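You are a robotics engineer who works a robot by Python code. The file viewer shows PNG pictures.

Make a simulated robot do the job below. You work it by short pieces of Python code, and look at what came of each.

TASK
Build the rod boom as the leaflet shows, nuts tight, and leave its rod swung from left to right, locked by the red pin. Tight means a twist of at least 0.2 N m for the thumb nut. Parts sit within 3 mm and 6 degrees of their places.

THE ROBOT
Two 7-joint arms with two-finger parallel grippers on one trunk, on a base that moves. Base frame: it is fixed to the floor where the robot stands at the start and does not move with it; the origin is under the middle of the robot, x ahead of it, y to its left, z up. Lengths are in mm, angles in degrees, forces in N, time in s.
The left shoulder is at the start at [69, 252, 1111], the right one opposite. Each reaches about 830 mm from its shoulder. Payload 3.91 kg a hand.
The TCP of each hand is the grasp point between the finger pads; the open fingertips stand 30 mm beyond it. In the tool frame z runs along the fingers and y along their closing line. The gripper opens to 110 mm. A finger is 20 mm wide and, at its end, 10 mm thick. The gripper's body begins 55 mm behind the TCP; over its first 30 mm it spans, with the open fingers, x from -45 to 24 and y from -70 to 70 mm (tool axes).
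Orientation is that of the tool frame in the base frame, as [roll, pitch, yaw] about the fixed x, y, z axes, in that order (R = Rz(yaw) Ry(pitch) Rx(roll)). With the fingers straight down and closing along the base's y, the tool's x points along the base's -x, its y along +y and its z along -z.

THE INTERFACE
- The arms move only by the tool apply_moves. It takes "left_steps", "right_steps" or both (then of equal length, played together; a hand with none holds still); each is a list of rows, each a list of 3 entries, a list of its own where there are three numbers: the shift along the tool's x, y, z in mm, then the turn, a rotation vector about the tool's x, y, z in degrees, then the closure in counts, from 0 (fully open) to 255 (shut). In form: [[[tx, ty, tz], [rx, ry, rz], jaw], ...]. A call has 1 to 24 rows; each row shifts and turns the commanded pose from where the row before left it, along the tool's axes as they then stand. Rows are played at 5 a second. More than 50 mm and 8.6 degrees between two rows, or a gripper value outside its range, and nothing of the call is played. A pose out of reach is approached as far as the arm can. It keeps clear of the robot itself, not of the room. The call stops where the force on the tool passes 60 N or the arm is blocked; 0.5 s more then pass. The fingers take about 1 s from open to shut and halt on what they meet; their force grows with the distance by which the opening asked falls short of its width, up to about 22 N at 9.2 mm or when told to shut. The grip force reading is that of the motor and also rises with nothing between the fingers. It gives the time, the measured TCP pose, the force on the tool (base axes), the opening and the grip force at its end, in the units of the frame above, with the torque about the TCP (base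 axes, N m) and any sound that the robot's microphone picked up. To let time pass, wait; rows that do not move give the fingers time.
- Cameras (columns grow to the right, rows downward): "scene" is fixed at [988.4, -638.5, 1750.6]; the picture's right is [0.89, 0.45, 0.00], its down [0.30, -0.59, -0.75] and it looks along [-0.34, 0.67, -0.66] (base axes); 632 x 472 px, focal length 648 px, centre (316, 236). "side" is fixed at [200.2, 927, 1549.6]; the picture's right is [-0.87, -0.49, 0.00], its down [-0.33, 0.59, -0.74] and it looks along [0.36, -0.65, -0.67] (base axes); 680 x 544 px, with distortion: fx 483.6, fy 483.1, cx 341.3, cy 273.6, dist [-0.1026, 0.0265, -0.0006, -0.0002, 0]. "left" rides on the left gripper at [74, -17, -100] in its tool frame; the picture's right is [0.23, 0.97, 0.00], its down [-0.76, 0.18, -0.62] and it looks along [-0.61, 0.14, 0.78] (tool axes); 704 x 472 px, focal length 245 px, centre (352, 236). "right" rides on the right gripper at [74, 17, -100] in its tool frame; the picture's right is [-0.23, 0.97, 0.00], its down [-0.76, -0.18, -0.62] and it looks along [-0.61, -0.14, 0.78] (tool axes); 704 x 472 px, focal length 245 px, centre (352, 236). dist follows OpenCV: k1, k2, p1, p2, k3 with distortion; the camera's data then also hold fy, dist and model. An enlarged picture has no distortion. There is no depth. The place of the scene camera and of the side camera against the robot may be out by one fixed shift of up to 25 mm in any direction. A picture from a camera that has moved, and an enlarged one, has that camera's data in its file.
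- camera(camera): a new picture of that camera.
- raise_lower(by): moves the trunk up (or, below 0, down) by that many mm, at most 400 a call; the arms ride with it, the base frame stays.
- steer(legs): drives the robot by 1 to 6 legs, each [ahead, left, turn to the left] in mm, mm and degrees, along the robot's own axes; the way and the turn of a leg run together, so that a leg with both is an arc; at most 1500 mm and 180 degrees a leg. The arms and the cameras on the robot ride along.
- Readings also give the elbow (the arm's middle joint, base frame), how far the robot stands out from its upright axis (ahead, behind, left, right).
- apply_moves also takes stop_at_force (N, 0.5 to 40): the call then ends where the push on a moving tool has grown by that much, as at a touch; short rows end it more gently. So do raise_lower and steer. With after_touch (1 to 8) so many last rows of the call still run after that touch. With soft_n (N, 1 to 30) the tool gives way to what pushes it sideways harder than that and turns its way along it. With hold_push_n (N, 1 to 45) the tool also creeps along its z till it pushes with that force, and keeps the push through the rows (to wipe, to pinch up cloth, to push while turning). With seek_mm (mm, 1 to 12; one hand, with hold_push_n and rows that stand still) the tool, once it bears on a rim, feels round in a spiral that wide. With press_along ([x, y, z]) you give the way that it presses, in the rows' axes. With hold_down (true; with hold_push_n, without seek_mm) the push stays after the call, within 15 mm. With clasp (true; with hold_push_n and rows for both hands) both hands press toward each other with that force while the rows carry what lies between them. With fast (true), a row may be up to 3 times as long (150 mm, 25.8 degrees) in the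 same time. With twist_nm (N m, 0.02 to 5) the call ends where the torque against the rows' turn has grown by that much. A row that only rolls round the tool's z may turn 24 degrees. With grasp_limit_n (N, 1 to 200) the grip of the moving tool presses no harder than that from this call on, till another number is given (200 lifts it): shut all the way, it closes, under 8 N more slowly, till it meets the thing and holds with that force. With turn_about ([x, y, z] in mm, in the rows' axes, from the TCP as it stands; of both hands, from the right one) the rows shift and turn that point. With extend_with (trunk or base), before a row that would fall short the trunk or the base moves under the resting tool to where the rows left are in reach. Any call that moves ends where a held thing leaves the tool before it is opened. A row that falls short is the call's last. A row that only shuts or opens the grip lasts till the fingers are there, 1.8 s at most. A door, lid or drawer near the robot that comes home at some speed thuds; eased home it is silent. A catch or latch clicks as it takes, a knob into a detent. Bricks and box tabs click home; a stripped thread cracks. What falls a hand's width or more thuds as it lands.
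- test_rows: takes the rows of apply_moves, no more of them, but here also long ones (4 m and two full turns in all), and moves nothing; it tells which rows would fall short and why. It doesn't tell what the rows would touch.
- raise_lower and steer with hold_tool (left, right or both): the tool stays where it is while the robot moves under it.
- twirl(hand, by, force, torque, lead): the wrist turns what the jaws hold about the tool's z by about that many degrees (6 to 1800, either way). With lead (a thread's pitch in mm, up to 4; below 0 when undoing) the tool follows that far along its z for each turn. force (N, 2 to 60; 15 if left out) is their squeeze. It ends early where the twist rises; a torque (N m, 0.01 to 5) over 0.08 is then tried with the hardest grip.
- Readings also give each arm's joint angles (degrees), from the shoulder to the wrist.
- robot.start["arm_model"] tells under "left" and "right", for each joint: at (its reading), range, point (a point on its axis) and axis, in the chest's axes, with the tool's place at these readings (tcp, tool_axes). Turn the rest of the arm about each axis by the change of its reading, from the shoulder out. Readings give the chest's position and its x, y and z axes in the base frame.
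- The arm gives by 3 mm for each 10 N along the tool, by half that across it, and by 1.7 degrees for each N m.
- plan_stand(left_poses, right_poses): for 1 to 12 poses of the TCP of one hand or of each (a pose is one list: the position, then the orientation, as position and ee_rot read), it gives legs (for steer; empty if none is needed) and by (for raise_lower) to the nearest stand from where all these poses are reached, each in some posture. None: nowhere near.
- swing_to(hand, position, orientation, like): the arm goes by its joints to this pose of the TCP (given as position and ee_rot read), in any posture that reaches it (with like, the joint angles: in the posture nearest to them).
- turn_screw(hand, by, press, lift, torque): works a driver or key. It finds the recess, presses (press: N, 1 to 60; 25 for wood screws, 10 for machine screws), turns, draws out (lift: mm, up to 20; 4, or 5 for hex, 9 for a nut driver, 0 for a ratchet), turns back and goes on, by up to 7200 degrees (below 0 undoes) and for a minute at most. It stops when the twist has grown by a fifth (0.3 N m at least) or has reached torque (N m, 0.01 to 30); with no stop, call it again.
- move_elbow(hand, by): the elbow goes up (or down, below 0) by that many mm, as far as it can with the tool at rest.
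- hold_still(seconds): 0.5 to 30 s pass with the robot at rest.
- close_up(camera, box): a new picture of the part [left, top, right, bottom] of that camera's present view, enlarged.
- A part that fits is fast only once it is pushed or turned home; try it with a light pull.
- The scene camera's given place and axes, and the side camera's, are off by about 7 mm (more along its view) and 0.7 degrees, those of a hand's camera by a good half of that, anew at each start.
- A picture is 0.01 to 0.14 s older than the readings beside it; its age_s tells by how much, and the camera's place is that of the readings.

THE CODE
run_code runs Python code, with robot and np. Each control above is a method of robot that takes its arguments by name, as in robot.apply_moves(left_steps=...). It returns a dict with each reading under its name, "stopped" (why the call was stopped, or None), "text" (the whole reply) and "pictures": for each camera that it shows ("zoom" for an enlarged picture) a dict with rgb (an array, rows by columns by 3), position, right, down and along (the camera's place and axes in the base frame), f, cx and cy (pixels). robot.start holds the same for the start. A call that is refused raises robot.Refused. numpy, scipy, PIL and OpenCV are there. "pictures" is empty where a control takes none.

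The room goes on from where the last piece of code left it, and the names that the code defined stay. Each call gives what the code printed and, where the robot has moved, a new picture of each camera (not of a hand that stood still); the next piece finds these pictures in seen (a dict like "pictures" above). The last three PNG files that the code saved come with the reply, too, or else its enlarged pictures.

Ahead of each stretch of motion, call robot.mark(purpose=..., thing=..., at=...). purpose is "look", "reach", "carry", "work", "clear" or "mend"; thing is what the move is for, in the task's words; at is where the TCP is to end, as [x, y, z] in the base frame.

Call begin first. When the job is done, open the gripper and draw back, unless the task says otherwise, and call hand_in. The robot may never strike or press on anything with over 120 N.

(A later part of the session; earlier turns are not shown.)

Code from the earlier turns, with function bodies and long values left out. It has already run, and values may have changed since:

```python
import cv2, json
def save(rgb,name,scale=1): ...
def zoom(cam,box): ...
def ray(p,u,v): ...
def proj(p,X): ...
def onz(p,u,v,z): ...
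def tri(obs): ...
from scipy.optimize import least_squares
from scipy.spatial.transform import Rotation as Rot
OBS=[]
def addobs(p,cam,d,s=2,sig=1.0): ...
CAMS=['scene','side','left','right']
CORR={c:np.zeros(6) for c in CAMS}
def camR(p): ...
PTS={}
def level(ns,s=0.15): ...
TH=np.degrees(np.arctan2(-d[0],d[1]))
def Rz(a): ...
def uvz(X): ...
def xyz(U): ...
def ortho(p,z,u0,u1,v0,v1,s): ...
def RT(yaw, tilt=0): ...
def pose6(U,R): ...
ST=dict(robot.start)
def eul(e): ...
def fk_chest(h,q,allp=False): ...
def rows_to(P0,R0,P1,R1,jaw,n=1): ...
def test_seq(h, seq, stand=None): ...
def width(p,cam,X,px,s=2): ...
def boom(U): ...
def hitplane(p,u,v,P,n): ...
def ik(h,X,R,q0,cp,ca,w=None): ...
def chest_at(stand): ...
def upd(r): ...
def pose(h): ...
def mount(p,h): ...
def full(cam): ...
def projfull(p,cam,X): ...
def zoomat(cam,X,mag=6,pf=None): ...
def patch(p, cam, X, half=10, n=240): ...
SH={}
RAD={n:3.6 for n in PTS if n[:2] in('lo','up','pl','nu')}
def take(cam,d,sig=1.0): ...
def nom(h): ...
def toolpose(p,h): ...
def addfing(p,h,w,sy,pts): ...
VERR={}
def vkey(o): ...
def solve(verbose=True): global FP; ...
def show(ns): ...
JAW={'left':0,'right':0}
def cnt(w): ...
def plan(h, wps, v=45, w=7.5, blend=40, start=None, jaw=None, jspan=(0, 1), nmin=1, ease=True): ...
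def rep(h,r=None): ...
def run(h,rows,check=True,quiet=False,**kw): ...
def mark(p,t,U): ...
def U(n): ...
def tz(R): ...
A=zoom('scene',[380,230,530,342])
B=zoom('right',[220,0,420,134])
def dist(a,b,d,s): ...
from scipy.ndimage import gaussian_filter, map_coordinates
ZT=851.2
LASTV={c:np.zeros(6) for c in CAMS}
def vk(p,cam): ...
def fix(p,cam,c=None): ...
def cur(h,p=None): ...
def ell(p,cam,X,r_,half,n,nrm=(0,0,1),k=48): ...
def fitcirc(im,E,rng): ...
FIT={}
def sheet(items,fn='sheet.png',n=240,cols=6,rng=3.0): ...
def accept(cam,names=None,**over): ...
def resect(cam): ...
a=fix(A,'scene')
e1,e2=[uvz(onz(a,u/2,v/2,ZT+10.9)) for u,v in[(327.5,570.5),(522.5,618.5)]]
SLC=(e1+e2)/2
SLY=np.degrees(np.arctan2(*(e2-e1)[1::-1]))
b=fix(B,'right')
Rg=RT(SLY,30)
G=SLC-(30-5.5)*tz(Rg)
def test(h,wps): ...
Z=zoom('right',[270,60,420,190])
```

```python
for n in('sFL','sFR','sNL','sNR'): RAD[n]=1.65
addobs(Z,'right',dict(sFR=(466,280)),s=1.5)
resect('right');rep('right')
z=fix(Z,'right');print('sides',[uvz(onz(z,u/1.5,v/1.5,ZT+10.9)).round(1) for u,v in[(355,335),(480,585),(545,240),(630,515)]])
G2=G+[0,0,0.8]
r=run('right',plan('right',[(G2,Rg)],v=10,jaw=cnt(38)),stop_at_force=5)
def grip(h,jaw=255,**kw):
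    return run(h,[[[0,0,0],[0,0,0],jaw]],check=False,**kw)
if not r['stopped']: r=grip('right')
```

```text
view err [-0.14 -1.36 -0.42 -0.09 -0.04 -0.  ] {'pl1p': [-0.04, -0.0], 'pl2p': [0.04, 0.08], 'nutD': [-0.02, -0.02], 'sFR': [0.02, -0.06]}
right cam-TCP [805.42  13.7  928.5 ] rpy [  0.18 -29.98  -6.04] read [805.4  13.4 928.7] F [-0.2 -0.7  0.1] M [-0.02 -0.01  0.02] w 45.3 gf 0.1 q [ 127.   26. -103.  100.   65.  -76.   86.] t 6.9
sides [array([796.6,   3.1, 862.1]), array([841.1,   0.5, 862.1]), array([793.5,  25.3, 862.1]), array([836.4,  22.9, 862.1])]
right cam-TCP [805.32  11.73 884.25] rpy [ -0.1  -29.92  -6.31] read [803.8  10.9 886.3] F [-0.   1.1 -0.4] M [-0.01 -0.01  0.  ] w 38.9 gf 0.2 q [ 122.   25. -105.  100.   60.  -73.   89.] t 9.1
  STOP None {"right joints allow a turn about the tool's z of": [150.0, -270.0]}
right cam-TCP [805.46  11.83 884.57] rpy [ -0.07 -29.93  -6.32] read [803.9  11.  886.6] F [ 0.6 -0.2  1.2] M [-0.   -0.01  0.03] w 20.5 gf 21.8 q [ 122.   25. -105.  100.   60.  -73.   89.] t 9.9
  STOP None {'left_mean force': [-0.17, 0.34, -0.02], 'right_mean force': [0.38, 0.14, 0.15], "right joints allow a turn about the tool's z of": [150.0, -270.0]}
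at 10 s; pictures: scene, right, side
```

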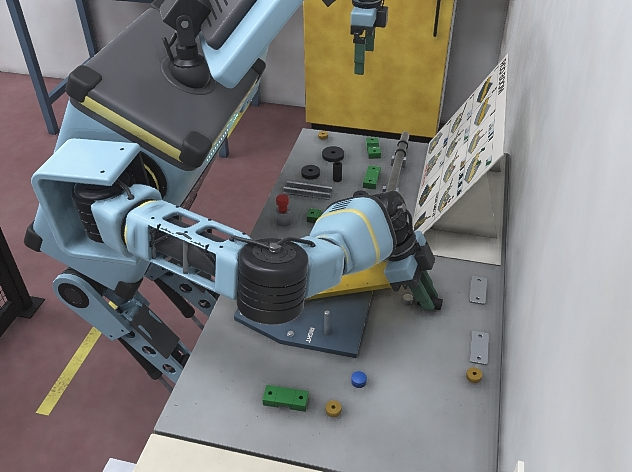

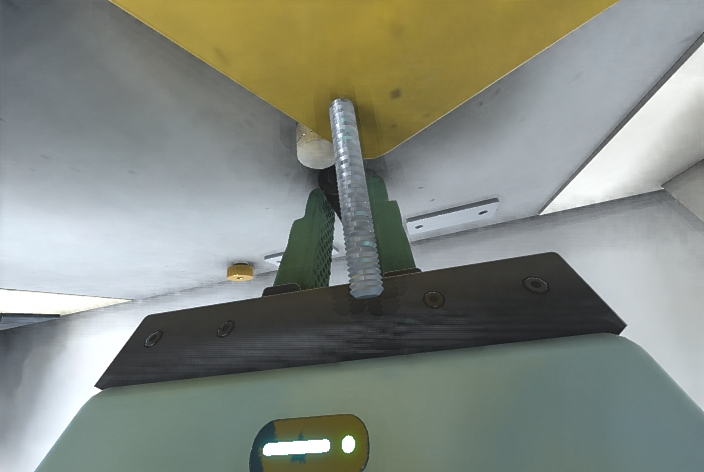

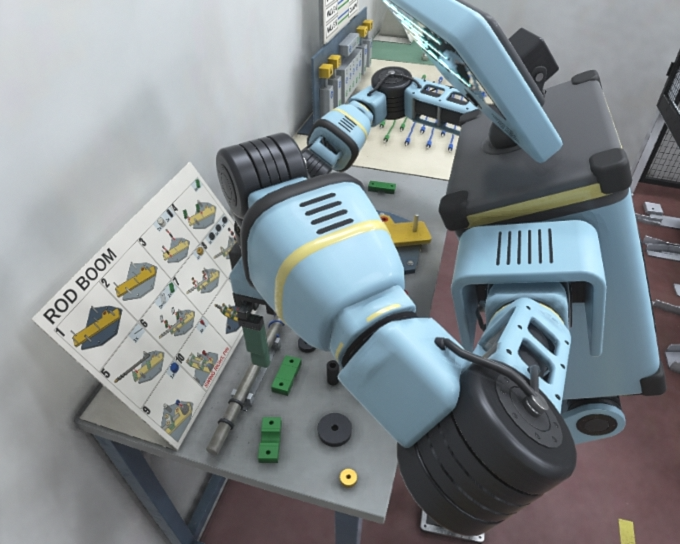

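```python
Pg,Rgt=cur('right');HELD=Rgt.T@(xyz(SLC)-Pg);HELD[1]=0;print(HELD)
Rp=RT(-115,-60)
def tcp_for(Uc,R,held): return np.asarray(Uc,float)-Rz(-TH)@R@held
Hp=tcp_for(U('pR')+[0,0,22+24],Rp,HELD)
wps=[(uvz(Pg)+[0,0,70],Rg),([730,-70,1010],RT(-60,-15)),(Hp,Rp)]
print(test('right',wps+[(Hp+[0,0,-78],Rp)]))
rows=plan('right',wps,v=45,w=8.4,blend=35);print(len(rows))
mark('carry','black sleeve to the right post',Hp+[0,0,-78])
r=run('right',rows)
sheet([('right',n) for n in 'pR ring sNR sNL sFR b4'.split()])
```

```text
[ 0.88177886  0.         25.41848261]
every row is in reach
20
right cam-TCP [ 636.9  -131.34  975.41] rpy [  -0.54   60.03 -115.2 ] read [ 635.9 -133.1  975.4] F [ 0.5 -0.6 -0.6] M [-0.   -0.01  0.  ] w 20.5 gf 22.0 q [107.  88. -86. 132. 122. -32. 136.] t 14.4
  STOP None {"right joints allow a turn about the tool's z of": [30.0, -300.0]}
at 14 s; pictures: scene, right, side, sheet.png
```

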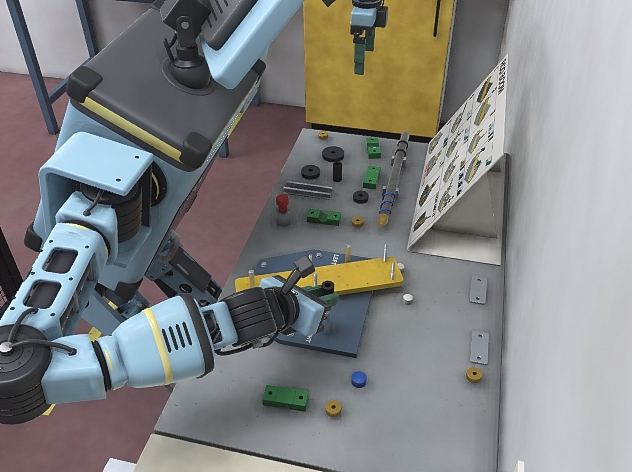

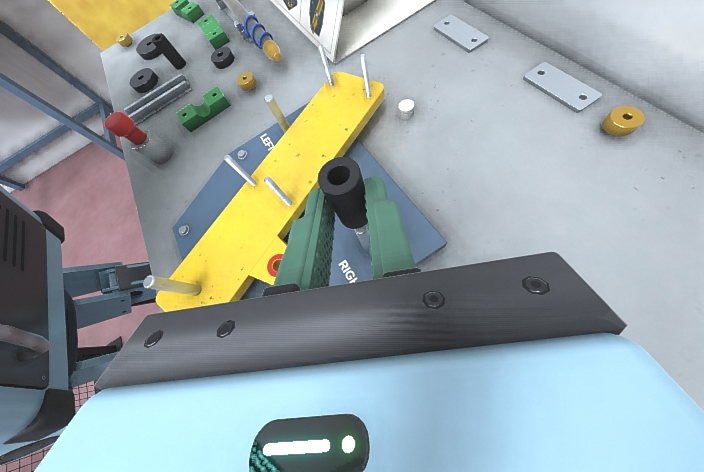

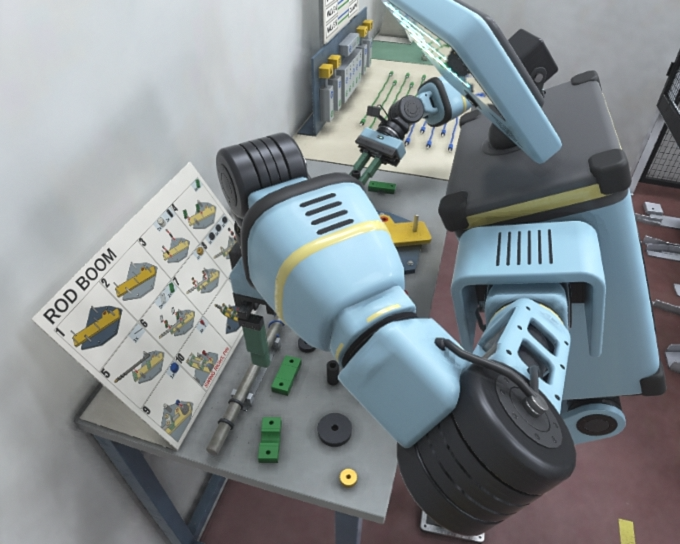

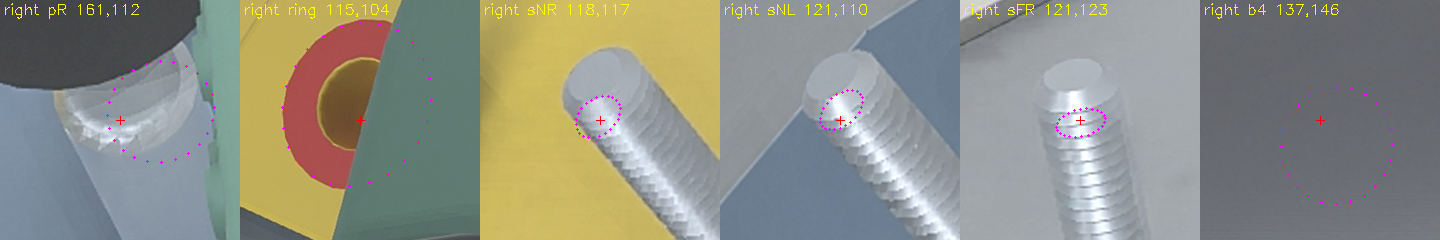

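```python
FLAT={'pv','pL','pR','sFL','sFR','sNL','sNR','b1','b2','b4'}
def fitcirc(im,E,rng,flat=False):
    g=gaussian_filter(np.log(im.astype(float)+12),(1.5,1.5,0));gy,gx=np.gradient(g,axis=(0,1));n=im.shape[0]
    T=np.roll(E,-1,0)-np.roll(E,1,0);N=np.stack([T[:,1],-T[:,0]],1);N/=np.linalg.norm(N,axis=1)[:,None]
    gm=((gx**2+gy**2).sum(-1))**0.25;I=np.vstack([E*0.75,E[::2]*0.5,E[::4]*0.25])
    def sc(c):
        P=c[:,None,:]+E[None]-0.5;s=0
        for ch in range(3):
            s=s+(map_coordinates(gx[...,ch],[P[...,1],P[...,0]],order=1)*N[:,0]+map_coordinates(gy[...,ch],[P[...,1],P[...,0]],order=1)*N[:,1])**2
        s=(s**0.25).mean(1)
        if flat:
            Q=c[:,None,:]+I[None]-0.5;s=s-1.5*map_coordinates(gm,[Q[...,1],Q[...,0]],order=1).mean(1)
        return s
    c=np.array([n/2,n/2])
    for R_,st in((rng,2),(2,0.25)):
        a=np.arange(-R_,R_+.01,st);C=c+np.stack(np.meshgrid(a,a),-1).reshape(-1,2);s=sc(C);c=C[s.argmax()]
    return c
def sheet(items,fn='sheet.png',n=240,cols=6,rng=3.0):
    SH.clear();FIT.clear();ims=[];pf={}
    for cam,name in items:
        if cam not in pf: pf[cam]=full(cam)
        r_=RAD.get(name,3);half=max(8,r_+rng+1.5)
        X=PTS[name];p=zoomat(cam,X,6,pf[cam]);im,m=patch(p,cam,X,half,n);SH[(cam,name)]=(p,m,n)
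        E=ell(p,cam,X,r_,half,n);c=fitcirc(im,E,rng*n/2/half,name in FLAT);FIT[(cam,name)]=c
        im=np.clip(255*(im/255.)**0.7,0,255).astype(np.uint8).copy()
        for e in E[::2]: cv2.circle(im,tuple(int(x) for x in c+e),1,(255,0,255),-1)
        cv2.drawMarker(im,(n//2,n//2),(255,0,0),0,8,1);cv2.putText(im,f'{cam} {name} {c[0]:.0f},{c[1]:.0f}',(3,14),0,0.5,(255,255,0),1);ims.append(im)
    cols=min(cols,len(ims))
    while len(ims)%cols: ims.append(np.zeros_like(ims[0]))
    save(np.vstack([np.hstack(ims[i:i+cols]) for i in range(0,len(ims),cols)]),fn)
def S_(cam,s): return [(cam,n) for n in s.split()]
P,R=cur('right');PTS['top']=P+R@HELD+[0,0,22];RAD['top']=11
sheet(S_('right','pR ring sNR sNL sFR sFL pv pL b1 b2 nutD pl2p pl2m pl1p pl1m nutB loAn loAf top')+S_('scene','top')+S_('side','top'),rng=4)
Z=zoom('right',[270,145,420,265]);save(Z['rgb'],'z.png',1.6)
Z2=zoom('scene',[275,265,380,344]);save(Z2['rgb'],'z2.png',1.6)
```

```text
at 14 s; pictures: sheet.png, z.png, z2.png
```

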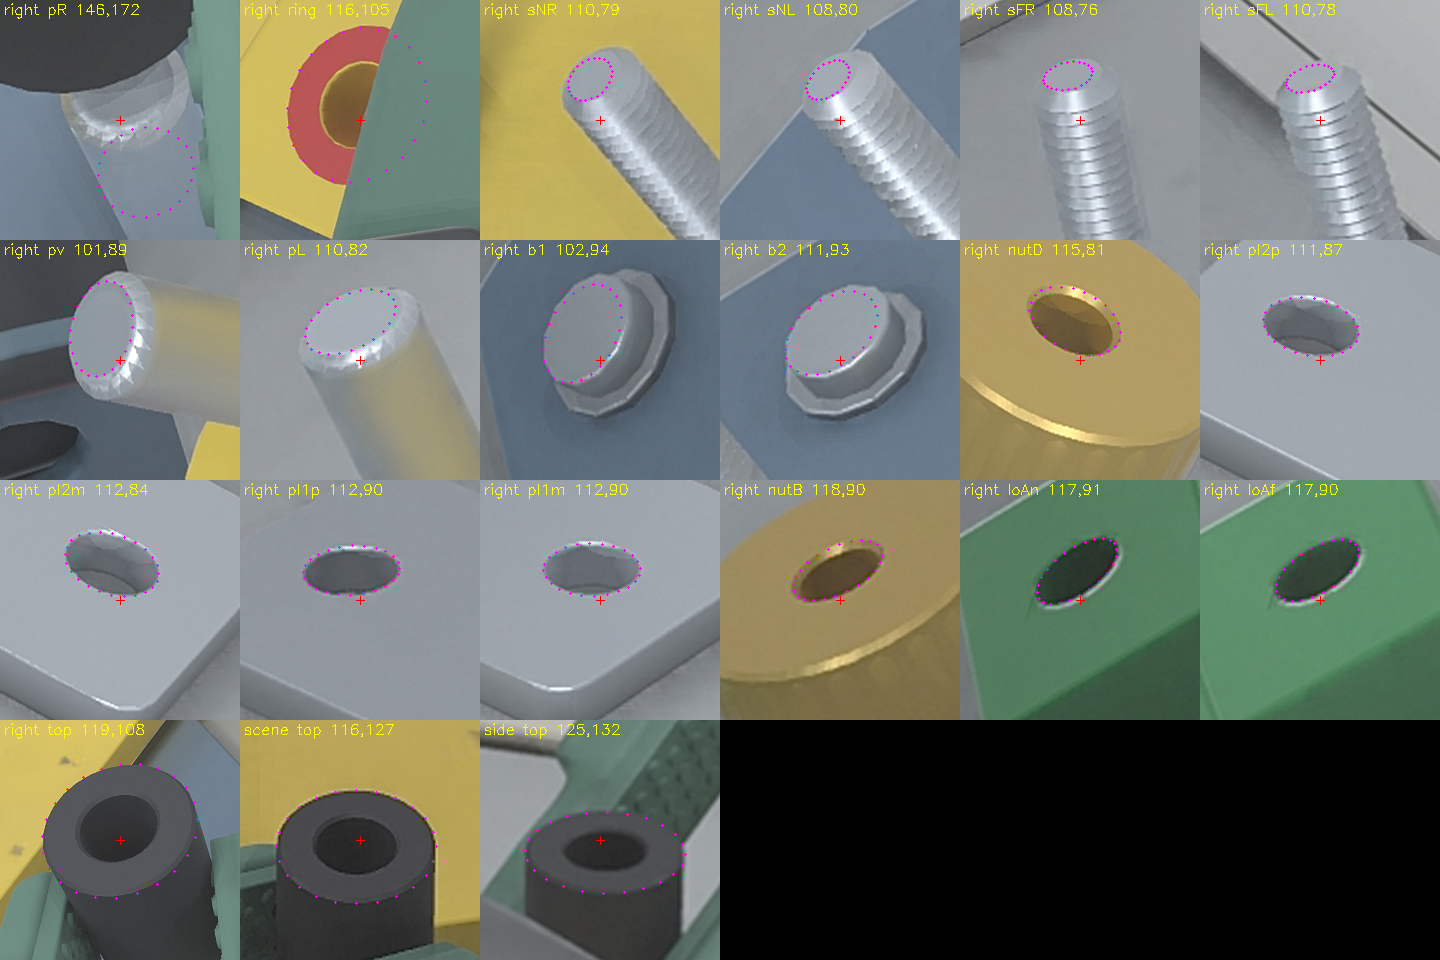

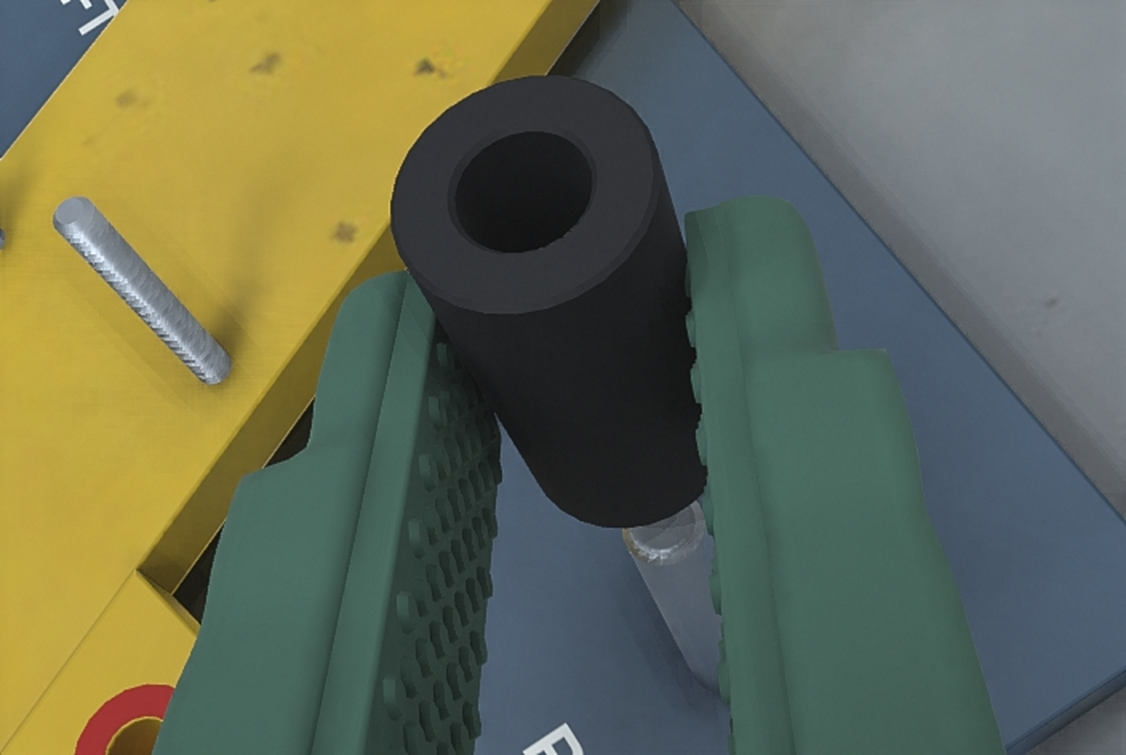

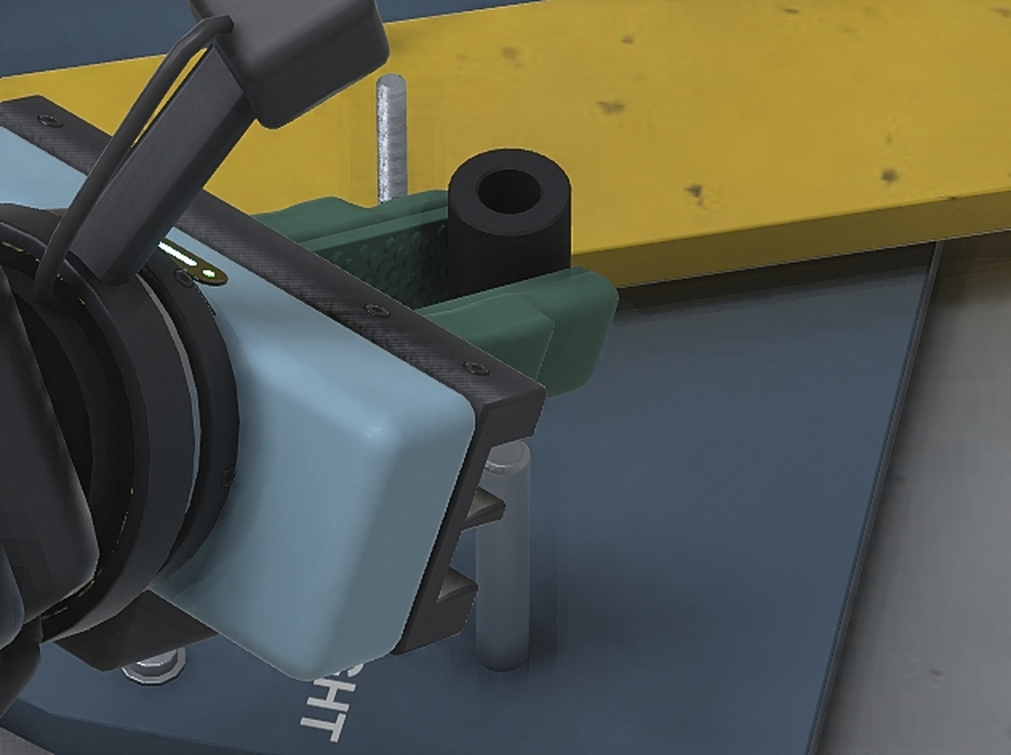

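```python
accept('right','ring sNR sNL sFR sFL pv pL b1 b2 nutD pl2p pl2m pl1p pl1m nutB loAn loAf',top=(118,109))
accept('scene',[],top=(116,126));accept('side',[],top=(125,130))
names,sd=solve();show(['top','pR','pL','sNL','sNR','sFL','sFR','wc2'])
rep('right');P,R=cur('right');print('top in tool',R.T@(PTS['top']-P))
def drawcirc(im,p,cam,X,r_,s,nrm=(0,0,1),col=(255,0,255),k=40):
    q=fix(p,cam);nrm=np.array(nrm,float);e1=np.cross(nrm,[0.3,0.9,0.1]);e1/=np.linalg.norm(e1);e2=np.cross(nrm,e1)
    for t in np.linspace(0,2*np.pi,k,endpoint=False):
        c=proj(q,X+r_*(np.cos(t)*e1+np.sin(t)*e2))*s;cv2.circle(im,(int(c[0]),int(c[1])),1,col,-1)
def over(p,cam,circs,fn=None,s=1.6,gam=0.7):
    im=cv2.resize(p['rgb'],None,fx=s,fy=s,interpolation=cv2.INTER_CUBIC);im=np.clip(255*(im/255.)**gam,0,255).astype(np.uint8)
    for c in circs: drawcirc(im,p,cam,c[0],c[1],s,*c[2:])
    if fn: save(im,fn)
    return im
cs=[(PTS['top'],11),(PTS['top']-[0,0,43.5],11),(PTS['pR'],3.7),(PTS['pR']-[0,0,1.3],5)]
over(Z,'right',cs,'z.png');over(zoomat('side',PTS['top']-[0,0,30]),'side',cs,'z2.png')
```

```text
scene [ -0.71   2.48 -21.41   0.24  -0.52   0.18] [2.7  2.31 2.69 0.19 0.21 0.2 ]
side [  2.75 -15.71  -9.68  -0.02  -0.02  -0.3 ] [2.53 2.36 2.5  0.19 0.2  0.2 ]
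left [-4.9   1.67  2.81  0.34 -0.19  0.08] [0.41 0.56 0.74 0.14 0.13 0.09]
right [ 1.09  0.69  3.74 -0.11  0.25  0.08] [0.27 0.48 0.78 0.1  0.09 0.07]
rms px 0.33 mm 0.18 fing [ 9.74  0.78 29.63] 0.18
  view left [ 299.  354. 1235.] [ 0.    0.9   0.57  0.1   0.02 -0.02]
  view left [ 396.  571. 1234.] [-0.14  0.85  0.69 -0.01  0.01  0.08]
  view right [ 292.   25. 1288.] [-0.29  1.1  -0.12 -0.05  0.   -0.01]
  view right [ 466.  248. 1288.] [ 0.05 -0.09 -0.72 -0.02 -0.    0.06]
  view right [ 657.  -35. 1088.] [ 0.12  1.03  0.68 -0.01 -0.03  0.04]
  view right [666. 201. 979.] [ 0.12 -1.05 -0.23 -0.08 -0.04 -0.02]
  view right [ 780.  211. 1044.] [ 0.5  -1.03 -1.02  0.1   0.11 -0.08]
  big right cML [-0.9 -1.4] [-0.6 -0.9]
  big right blue [0.2 1.2] [0.2 1.1]
  big right wc2 [0. 1.] [0.  0.8]
top [ 645.8 -111.1  984.5]; pR [ 644.8 -111.2  917.1]; pL [644.8  69.6 917.3]; sNL [582.   15.1 927.8]; sNR [604.  -32.  927.9]; sFL [717.9  78.6 927.9]; sFR [739.9  31.4 928. ]; wc2 [775.   11.2 863.2]
right cam-TCP [ 635.95 -132.73  973.59] rpy [  -0.54   60.11 -115.26] read [ 635.9 -133.1  975.4] F [ 0.5 -0.6 -0.6] M [-0.   -0.01  0.  ] w 20.5 gf 22.0 q [107.  88. -86. 132. 122. -32. 136.] t 14.4
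top in tool [21.30694951 -0.13852691 15.12816674]
at 14 s; pictures: z.png, z2.png
```

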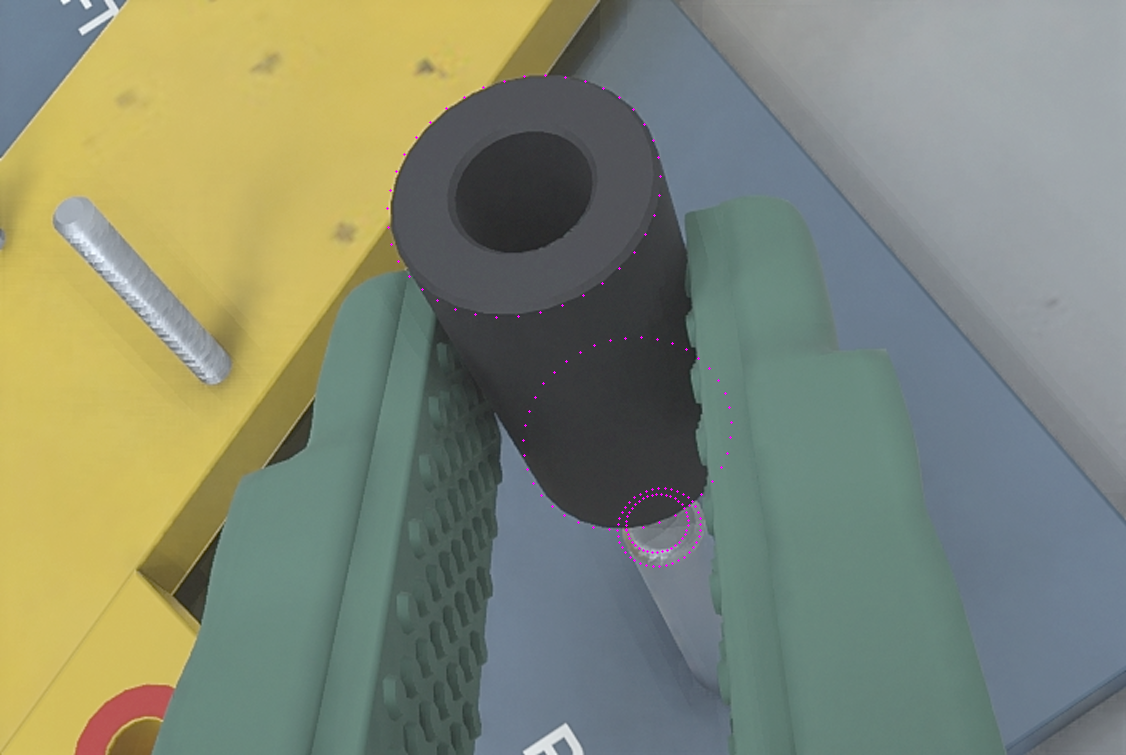

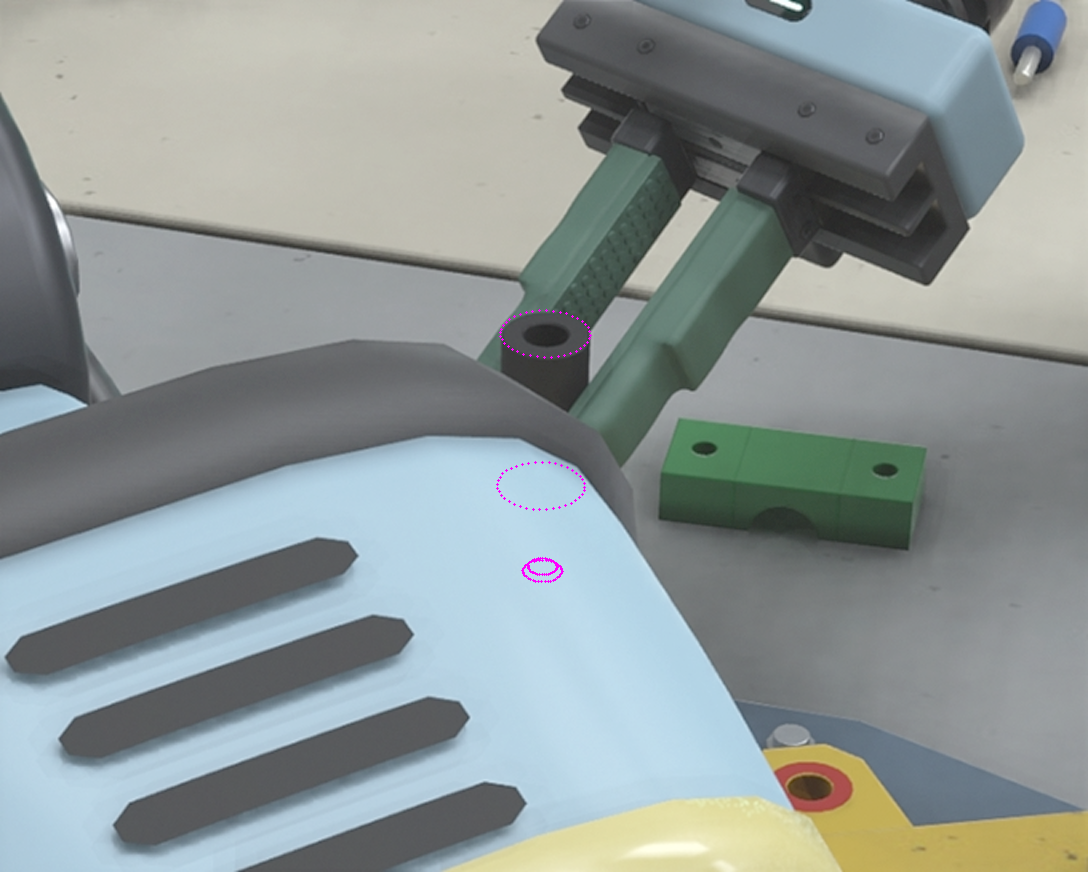

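```python
ZT=PTS['dL'][2]-10;ZB=ZT+10;print(ZT)
def rep(h,r=None):
    P,R=cur(h);e=Rot.from_matrix(Rz(-TH)@R@np.diag([-1.,1,-1])).as_euler('xyz',degrees=True)
    print(h,'TCP',uvz(P).round(2),'rpy',e.round(2),'read',uvz(ST[h+'_position']).round(1),'F',uvz(ST[h+'_ft_force']).round(1),'M',uvz(ST[h+'_moment']).round(2),'w',ST[h+'_grip_width'],'gf',ST[h+'_grasp_force'],'q',np.round(ST[h+'_joint angles']),'t',ST['time_s'])
    if r is not None:
        ex={k:v for k,v in r.items() if k not in robot.start and k!='text' and 'allow' not in k and not('mean force' in k and h not in k)}
        if r['stopped'] or ex: print('  STOP',r['stopped'],ex)
P,R=cur('right');d=U('pR')-U('top');u0=uvz(P);dz=(ZB+43.5)-U('top')[2]
w1=u0+[d[0],d[1],-18];w2=u0+[d[0],d[1],dz-1.0];print(w2)
r=run('right',plan('right',[(w1,R),(w2,R)],v=5,blend=3,ease=False),stop_at_force=7)
```

```text
851.7160913109514
[ 634.95609215 -132.75467929  893.28325796]
right TCP [ 634.7  -131.31  951.92] rpy [  -0.39   59.84 -115.15] read [ 633.7 -132.6  952.7] F [ 0.1 -0.   1. ] M [-0.03  0.01  0.01] w 20.5 gf 21.5 q [104.  87. -88. 131. 121. -29. 133.] t 16.2
  STOP stopped in row 7 (right hand): the force on the tool changed by as much as was asked; the commanded pose now lies on the row's line, as far along as the tool got {'stopped in row 7 (right hand)': "the force on the tool changed by as much as was asked; the commanded pose now lies on the row's line, as far along as the tool got"}
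at 16 s; pictures: scene, right, side
```

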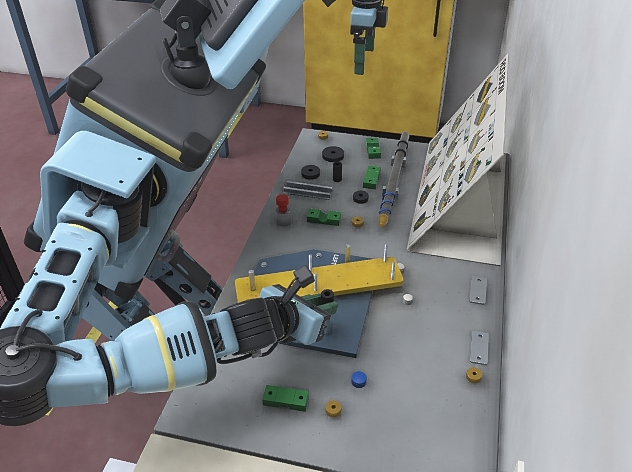

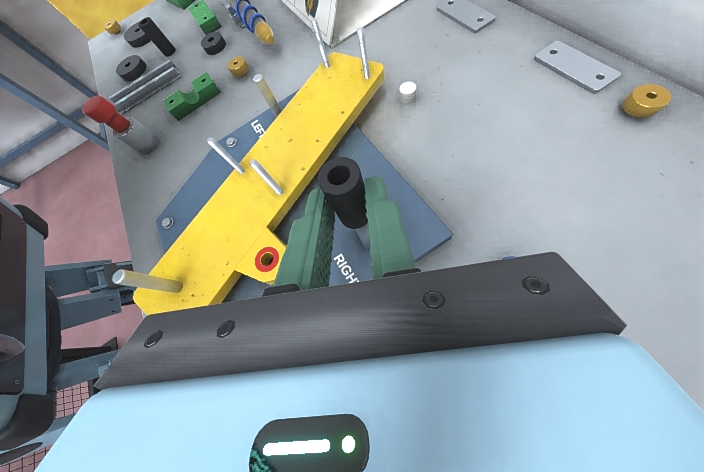

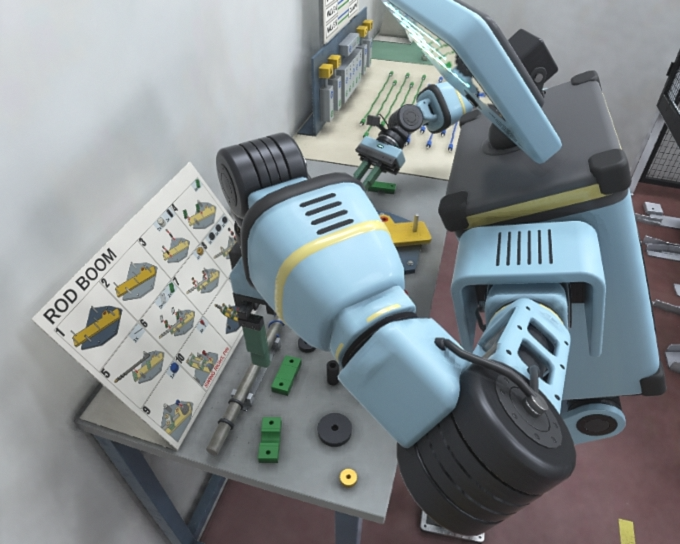

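```python
TOPT=np.array([21.307,-0.139,15.128])
def drop(n):
    OBS[:]=[o for o in OBS if o['name']!=n]
drop('top');P,R=cur('right');PTS['top']=P+R@TOPT
sheet(S_('right','ring sNR sNL sFR sFL pv pL b1 b2 nutD top')+S_('scene','top'),rng=3)
```

```text
at 16 s; pictures: sheet.png
```

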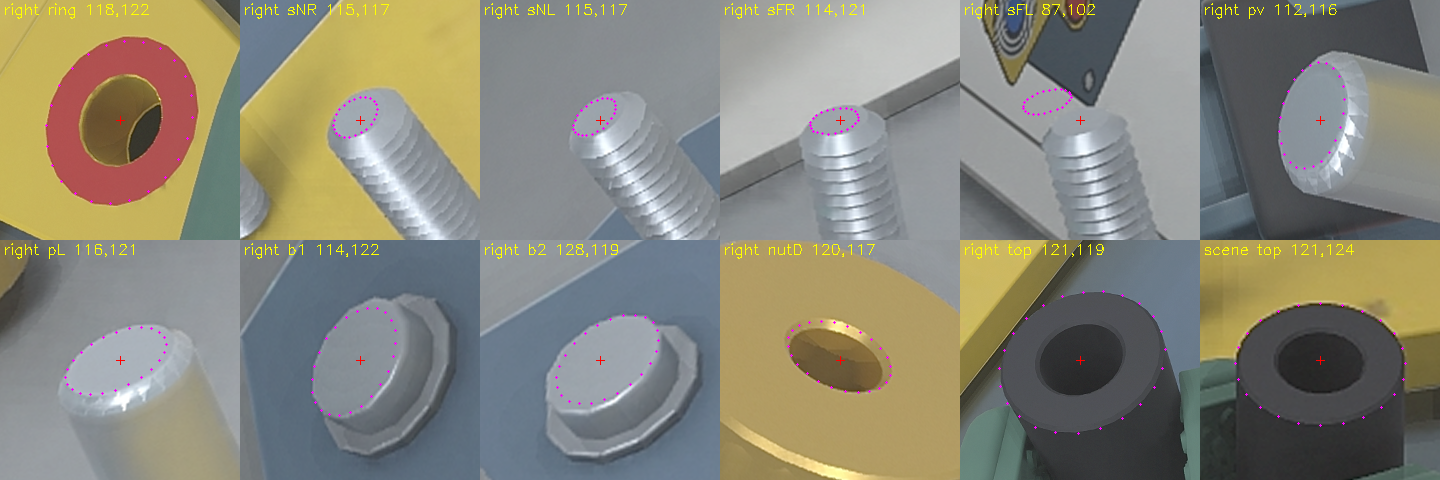

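```python
for n in('sFL','sFR','sNL','sNR'): RAD[n]=1.85
RAD.update(pv=3.95,pL=3.95,pR=3.95,b1=4.6,b2=4.6,b4=4.6)
P,R=cur('right');top=uvz(P+R@TOPT);d=U('pR')-top;print(top,d);u0=uvz(P);dz=(ZB+43.5)-top[2]
def rel(h,ds,jaw=None,R=None):
    R=cur(h)[1] if R is None else R
    return [[list(map(float,R.T@xyz(d))),[0,0,0],JAW[h] if jaw is None else jaw] for d in ds]
r=run('right',rel('right',[[d[0],d[1],0],[0,0,0],[0,0,-2],[0,0,-3],[0,0,-3],[0,0,-3]]),stop_at_force=7)
P,R=cur('right');print(uvz(P+R@TOPT)-U('pR'))
```

```text
[ 644.58996557 -109.68444756  962.74333844] [  0.24018195  -1.48683762 -45.64121904]
right TCP [ 634.18 -133.18  941.5 ] rpy [  -0.52   60.02 -115.25] read [ 632.8 -134.3  940.7] F [-0.4 -0.   0.3] M [0.   0.   0.02] w 20.5 gf 22.3 q [102.  87. -88. 131. 122. -28. 130.] t 17.7
[-0.76763704 -0.40615075 35.29432788]
at 18 s; pictures: scene, right, side
```

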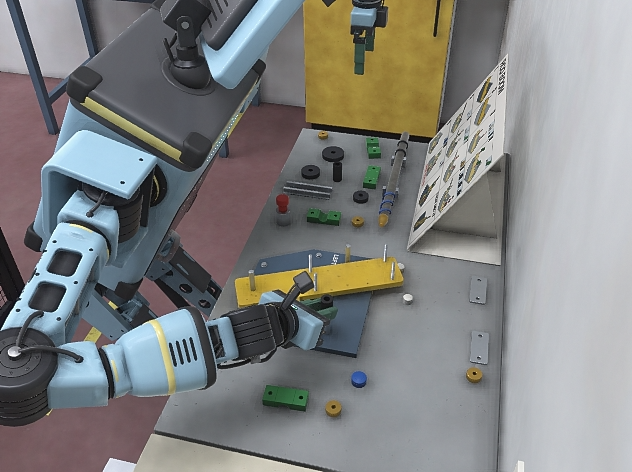

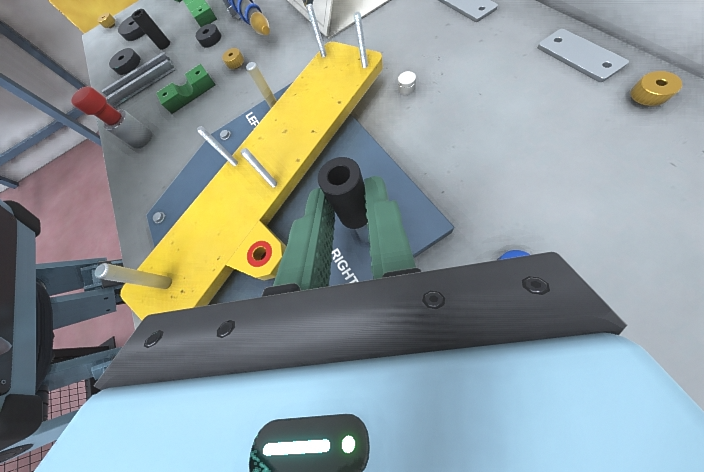

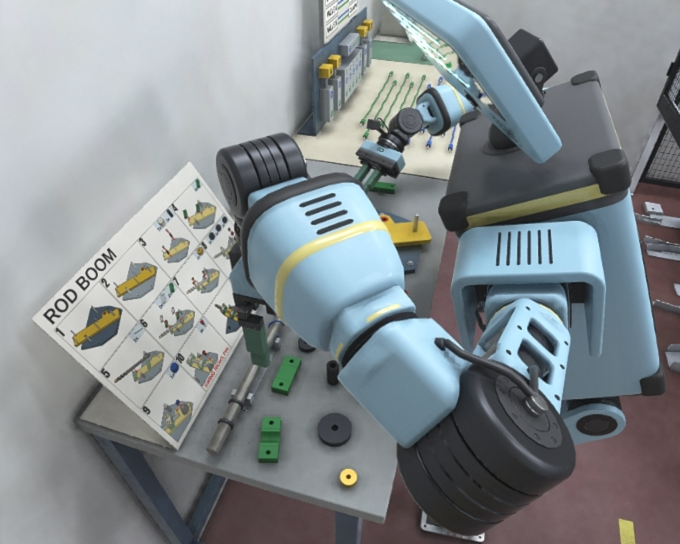

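```python
P,R=cur('right');top=uvz(P+R@TOPT);dz=(ZB+43.5)-top[2]-0.5
r=run('right',rel('right',[[0.3,0.2,dz/10]]*2+[[0,0,dz/10]]*8),stop_at_force=7)
P,R=cur('right');print(uvz(P+R@TOPT)-U('pR'),uvz(P+R@TOPT)[2]-ZB)
```

```text
right TCP [ 635.95 -133.32  897.41] rpy [  -0.36   60.07 -115.2 ] read [ 634.4 -133.7  895.8] F [0.6 0.1 1.2] M [ 0.01 -0.03  0.  ] w 20.5 gf 21.5 q [ 96.  85. -91. 128. 125. -23. 121.] t 20.6
  STOP stopped in row 10 (right hand): the force on the tool changed by as much as was asked; the commanded pose now lies on the row's line, as far along as the tool got {'stopped in row 10 (right hand)': "the force on the tool changed by as much as was asked; the commanded pose now lies on the row's line, as far along as the tool got"}
[ 1.01072403 -0.57021984 -8.77535086] 46.6106772245962
at 21 s; pictures: scene, right, side
```

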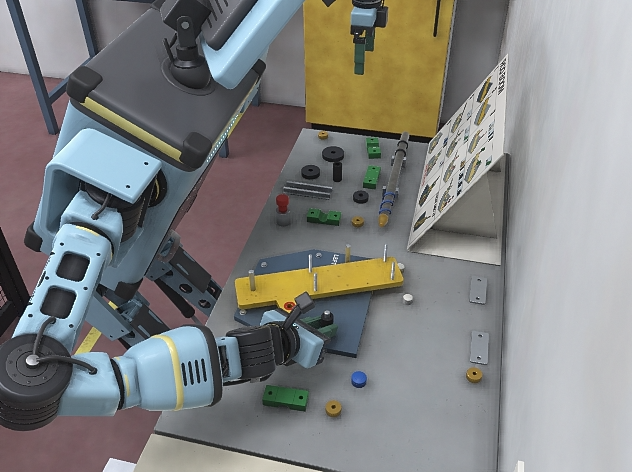

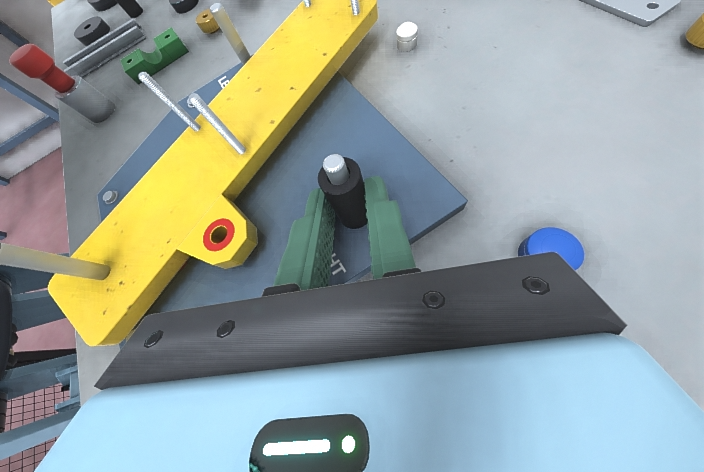

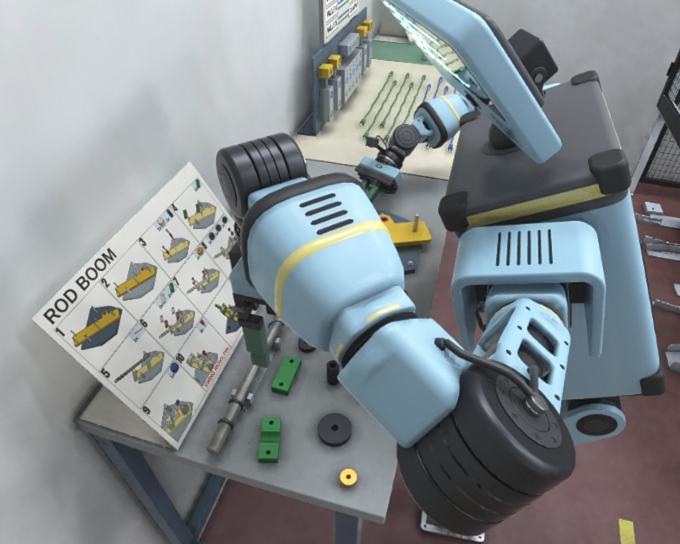

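```python
P,R=cur('right');u0=uvz(P)
mark('clear','black sleeve on the right post',u0+[-8,-18,60])
r=grip('right',cnt(36))
Rg=RT(-65);G=np.array([U('wc2')[0],U('wc2')[1],ZT+32.5]);H=G+[0,0,30]
wps=[(u0+[-5,-12,75],R),([745,-45,985],RT(-75,-12)),(H+[0,0,20],Rg),(H,Rg)]
mark('reach','white cap',G)
r=run('right',plan('right',wps,v=35,w=8,blend=30))
RAD['wc2']=9.3;RAD['wc1']=9.3
sheet(S_('right','wc2 sFR sNR pR ring nutD pl2p pl2m blue nutA'),rng=3.5)
```

```text
right TCP [ 635.93 -133.32  897.31] rpy [  -0.38   60.07 -115.22] read [ 634.4 -133.7  895.7] F [-0.  -1.3  0.2] M [-0.02 -0.01 -0.03] w 35.7 gf 0.1 q [ 96.  85. -91. 128. 125. -23. 121.] t 21.2
  STOP None {'right_mean force': [-0.02, -0.29, 0.25]}
right TCP [775.24  12.46 910.81] rpy [  0.01  -0.18 -65.1 ] read [775.1  12.7 913.5] F [-0.3 -0.2 -0.3] M [ 0.03 -0.02 -0.02] w 35.7 gf 0.1 q [120.  23. -94.  85.  91. -87. 127.] t 24.7
at 25 s; pictures: scene, right, side, sheet.png
```

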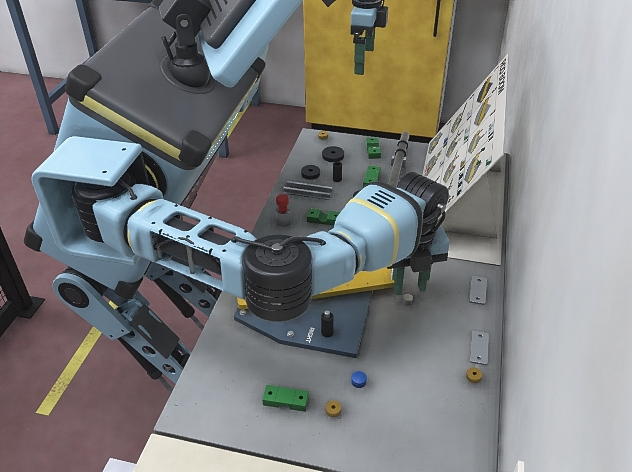

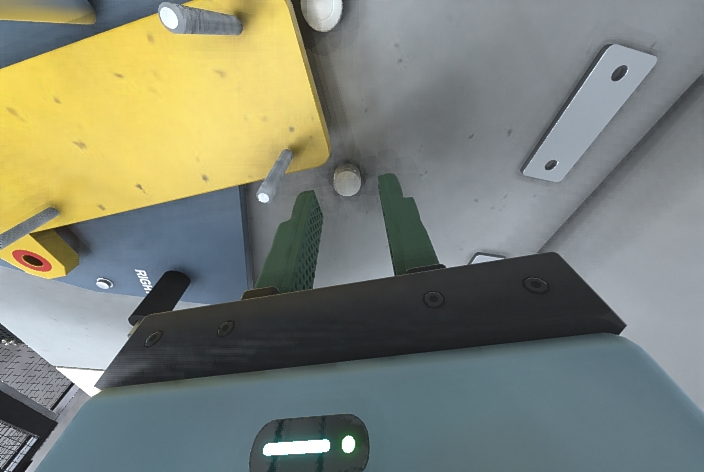

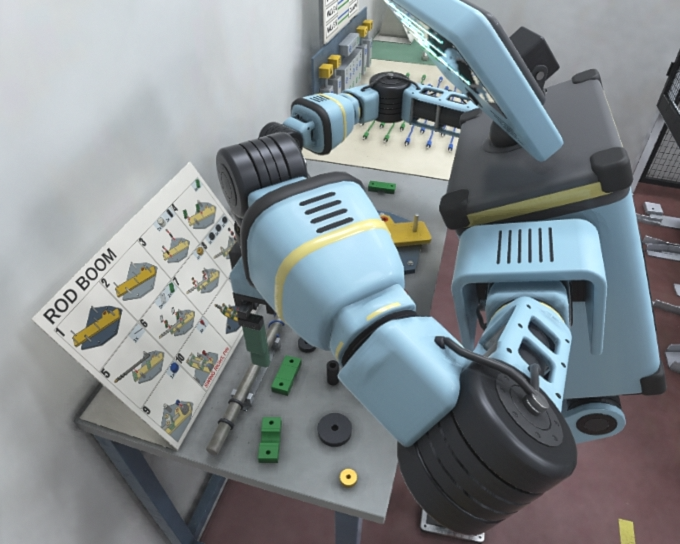

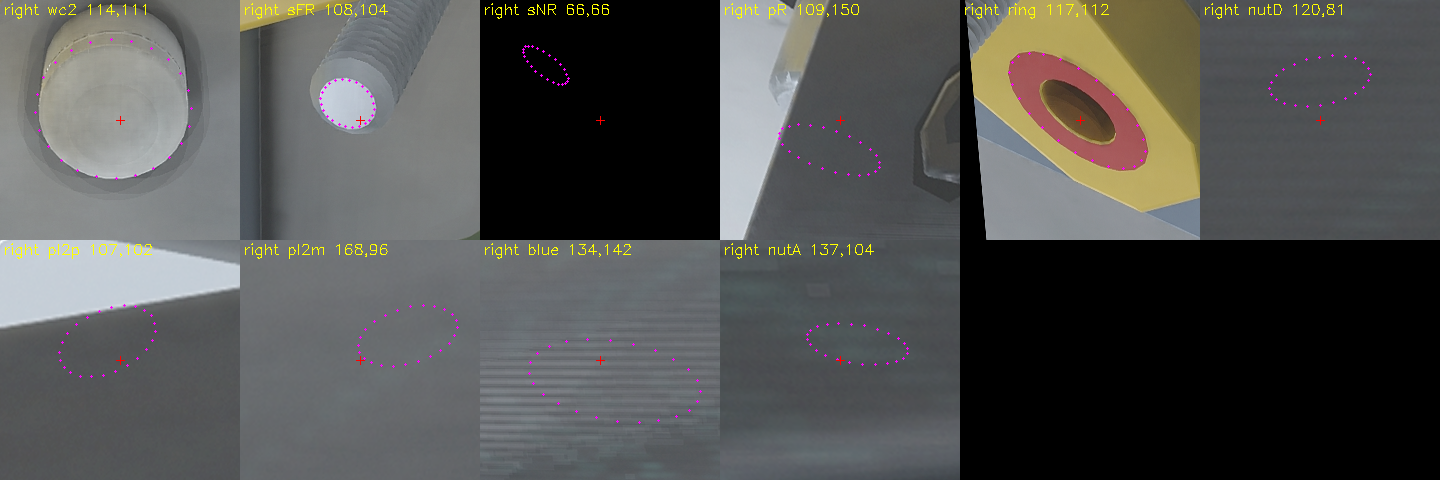

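```python
accept('right','sFR ring')
def vis(h,names):
    p=full(h);P,R=cur(h,p);o=nom(h)[0];w=ST[h+'_grip_width'];out=[]
    for n in names:
        c=projfull(p,h,PTS[n]);x=R.T@(PTS[n]-P)
        if not(12<c[0]<692 and 12<c[1]<460) or (x-o)@nom(h)[1][:,2]<20: continue
        s=o+np.linspace(0,1,200)[:,None]*(x-o)
        body=(s[:,0]<26)&(s[:,2]<-53)&(abs(s[:,1])<62)
        fing=(abs(s[:,0])<11)&(s[:,2]<31)&(abs(s[:,1])>w/2-1)&(abs(s[:,1])<w/2+np.where(s[:,2]>10,12,19))
        if not(body.any() or fing.any()): out.append((h,n))
    return out
RAD['wc2']=9.0;RAD['wc1']=9.0
sheet(vis('right','sFL pl1p pl1m b4 wc1 wc2'.split()),rng=3)
Z=zoom('right',[290,140,408,219]);Z2=zoomat('scene',PTS['wc2']);save(np.hstack([Z['rgb'],Z2['rgb']]),'z.png')
```

```text
at 25 s; pictures: sheet.png, z.png
```

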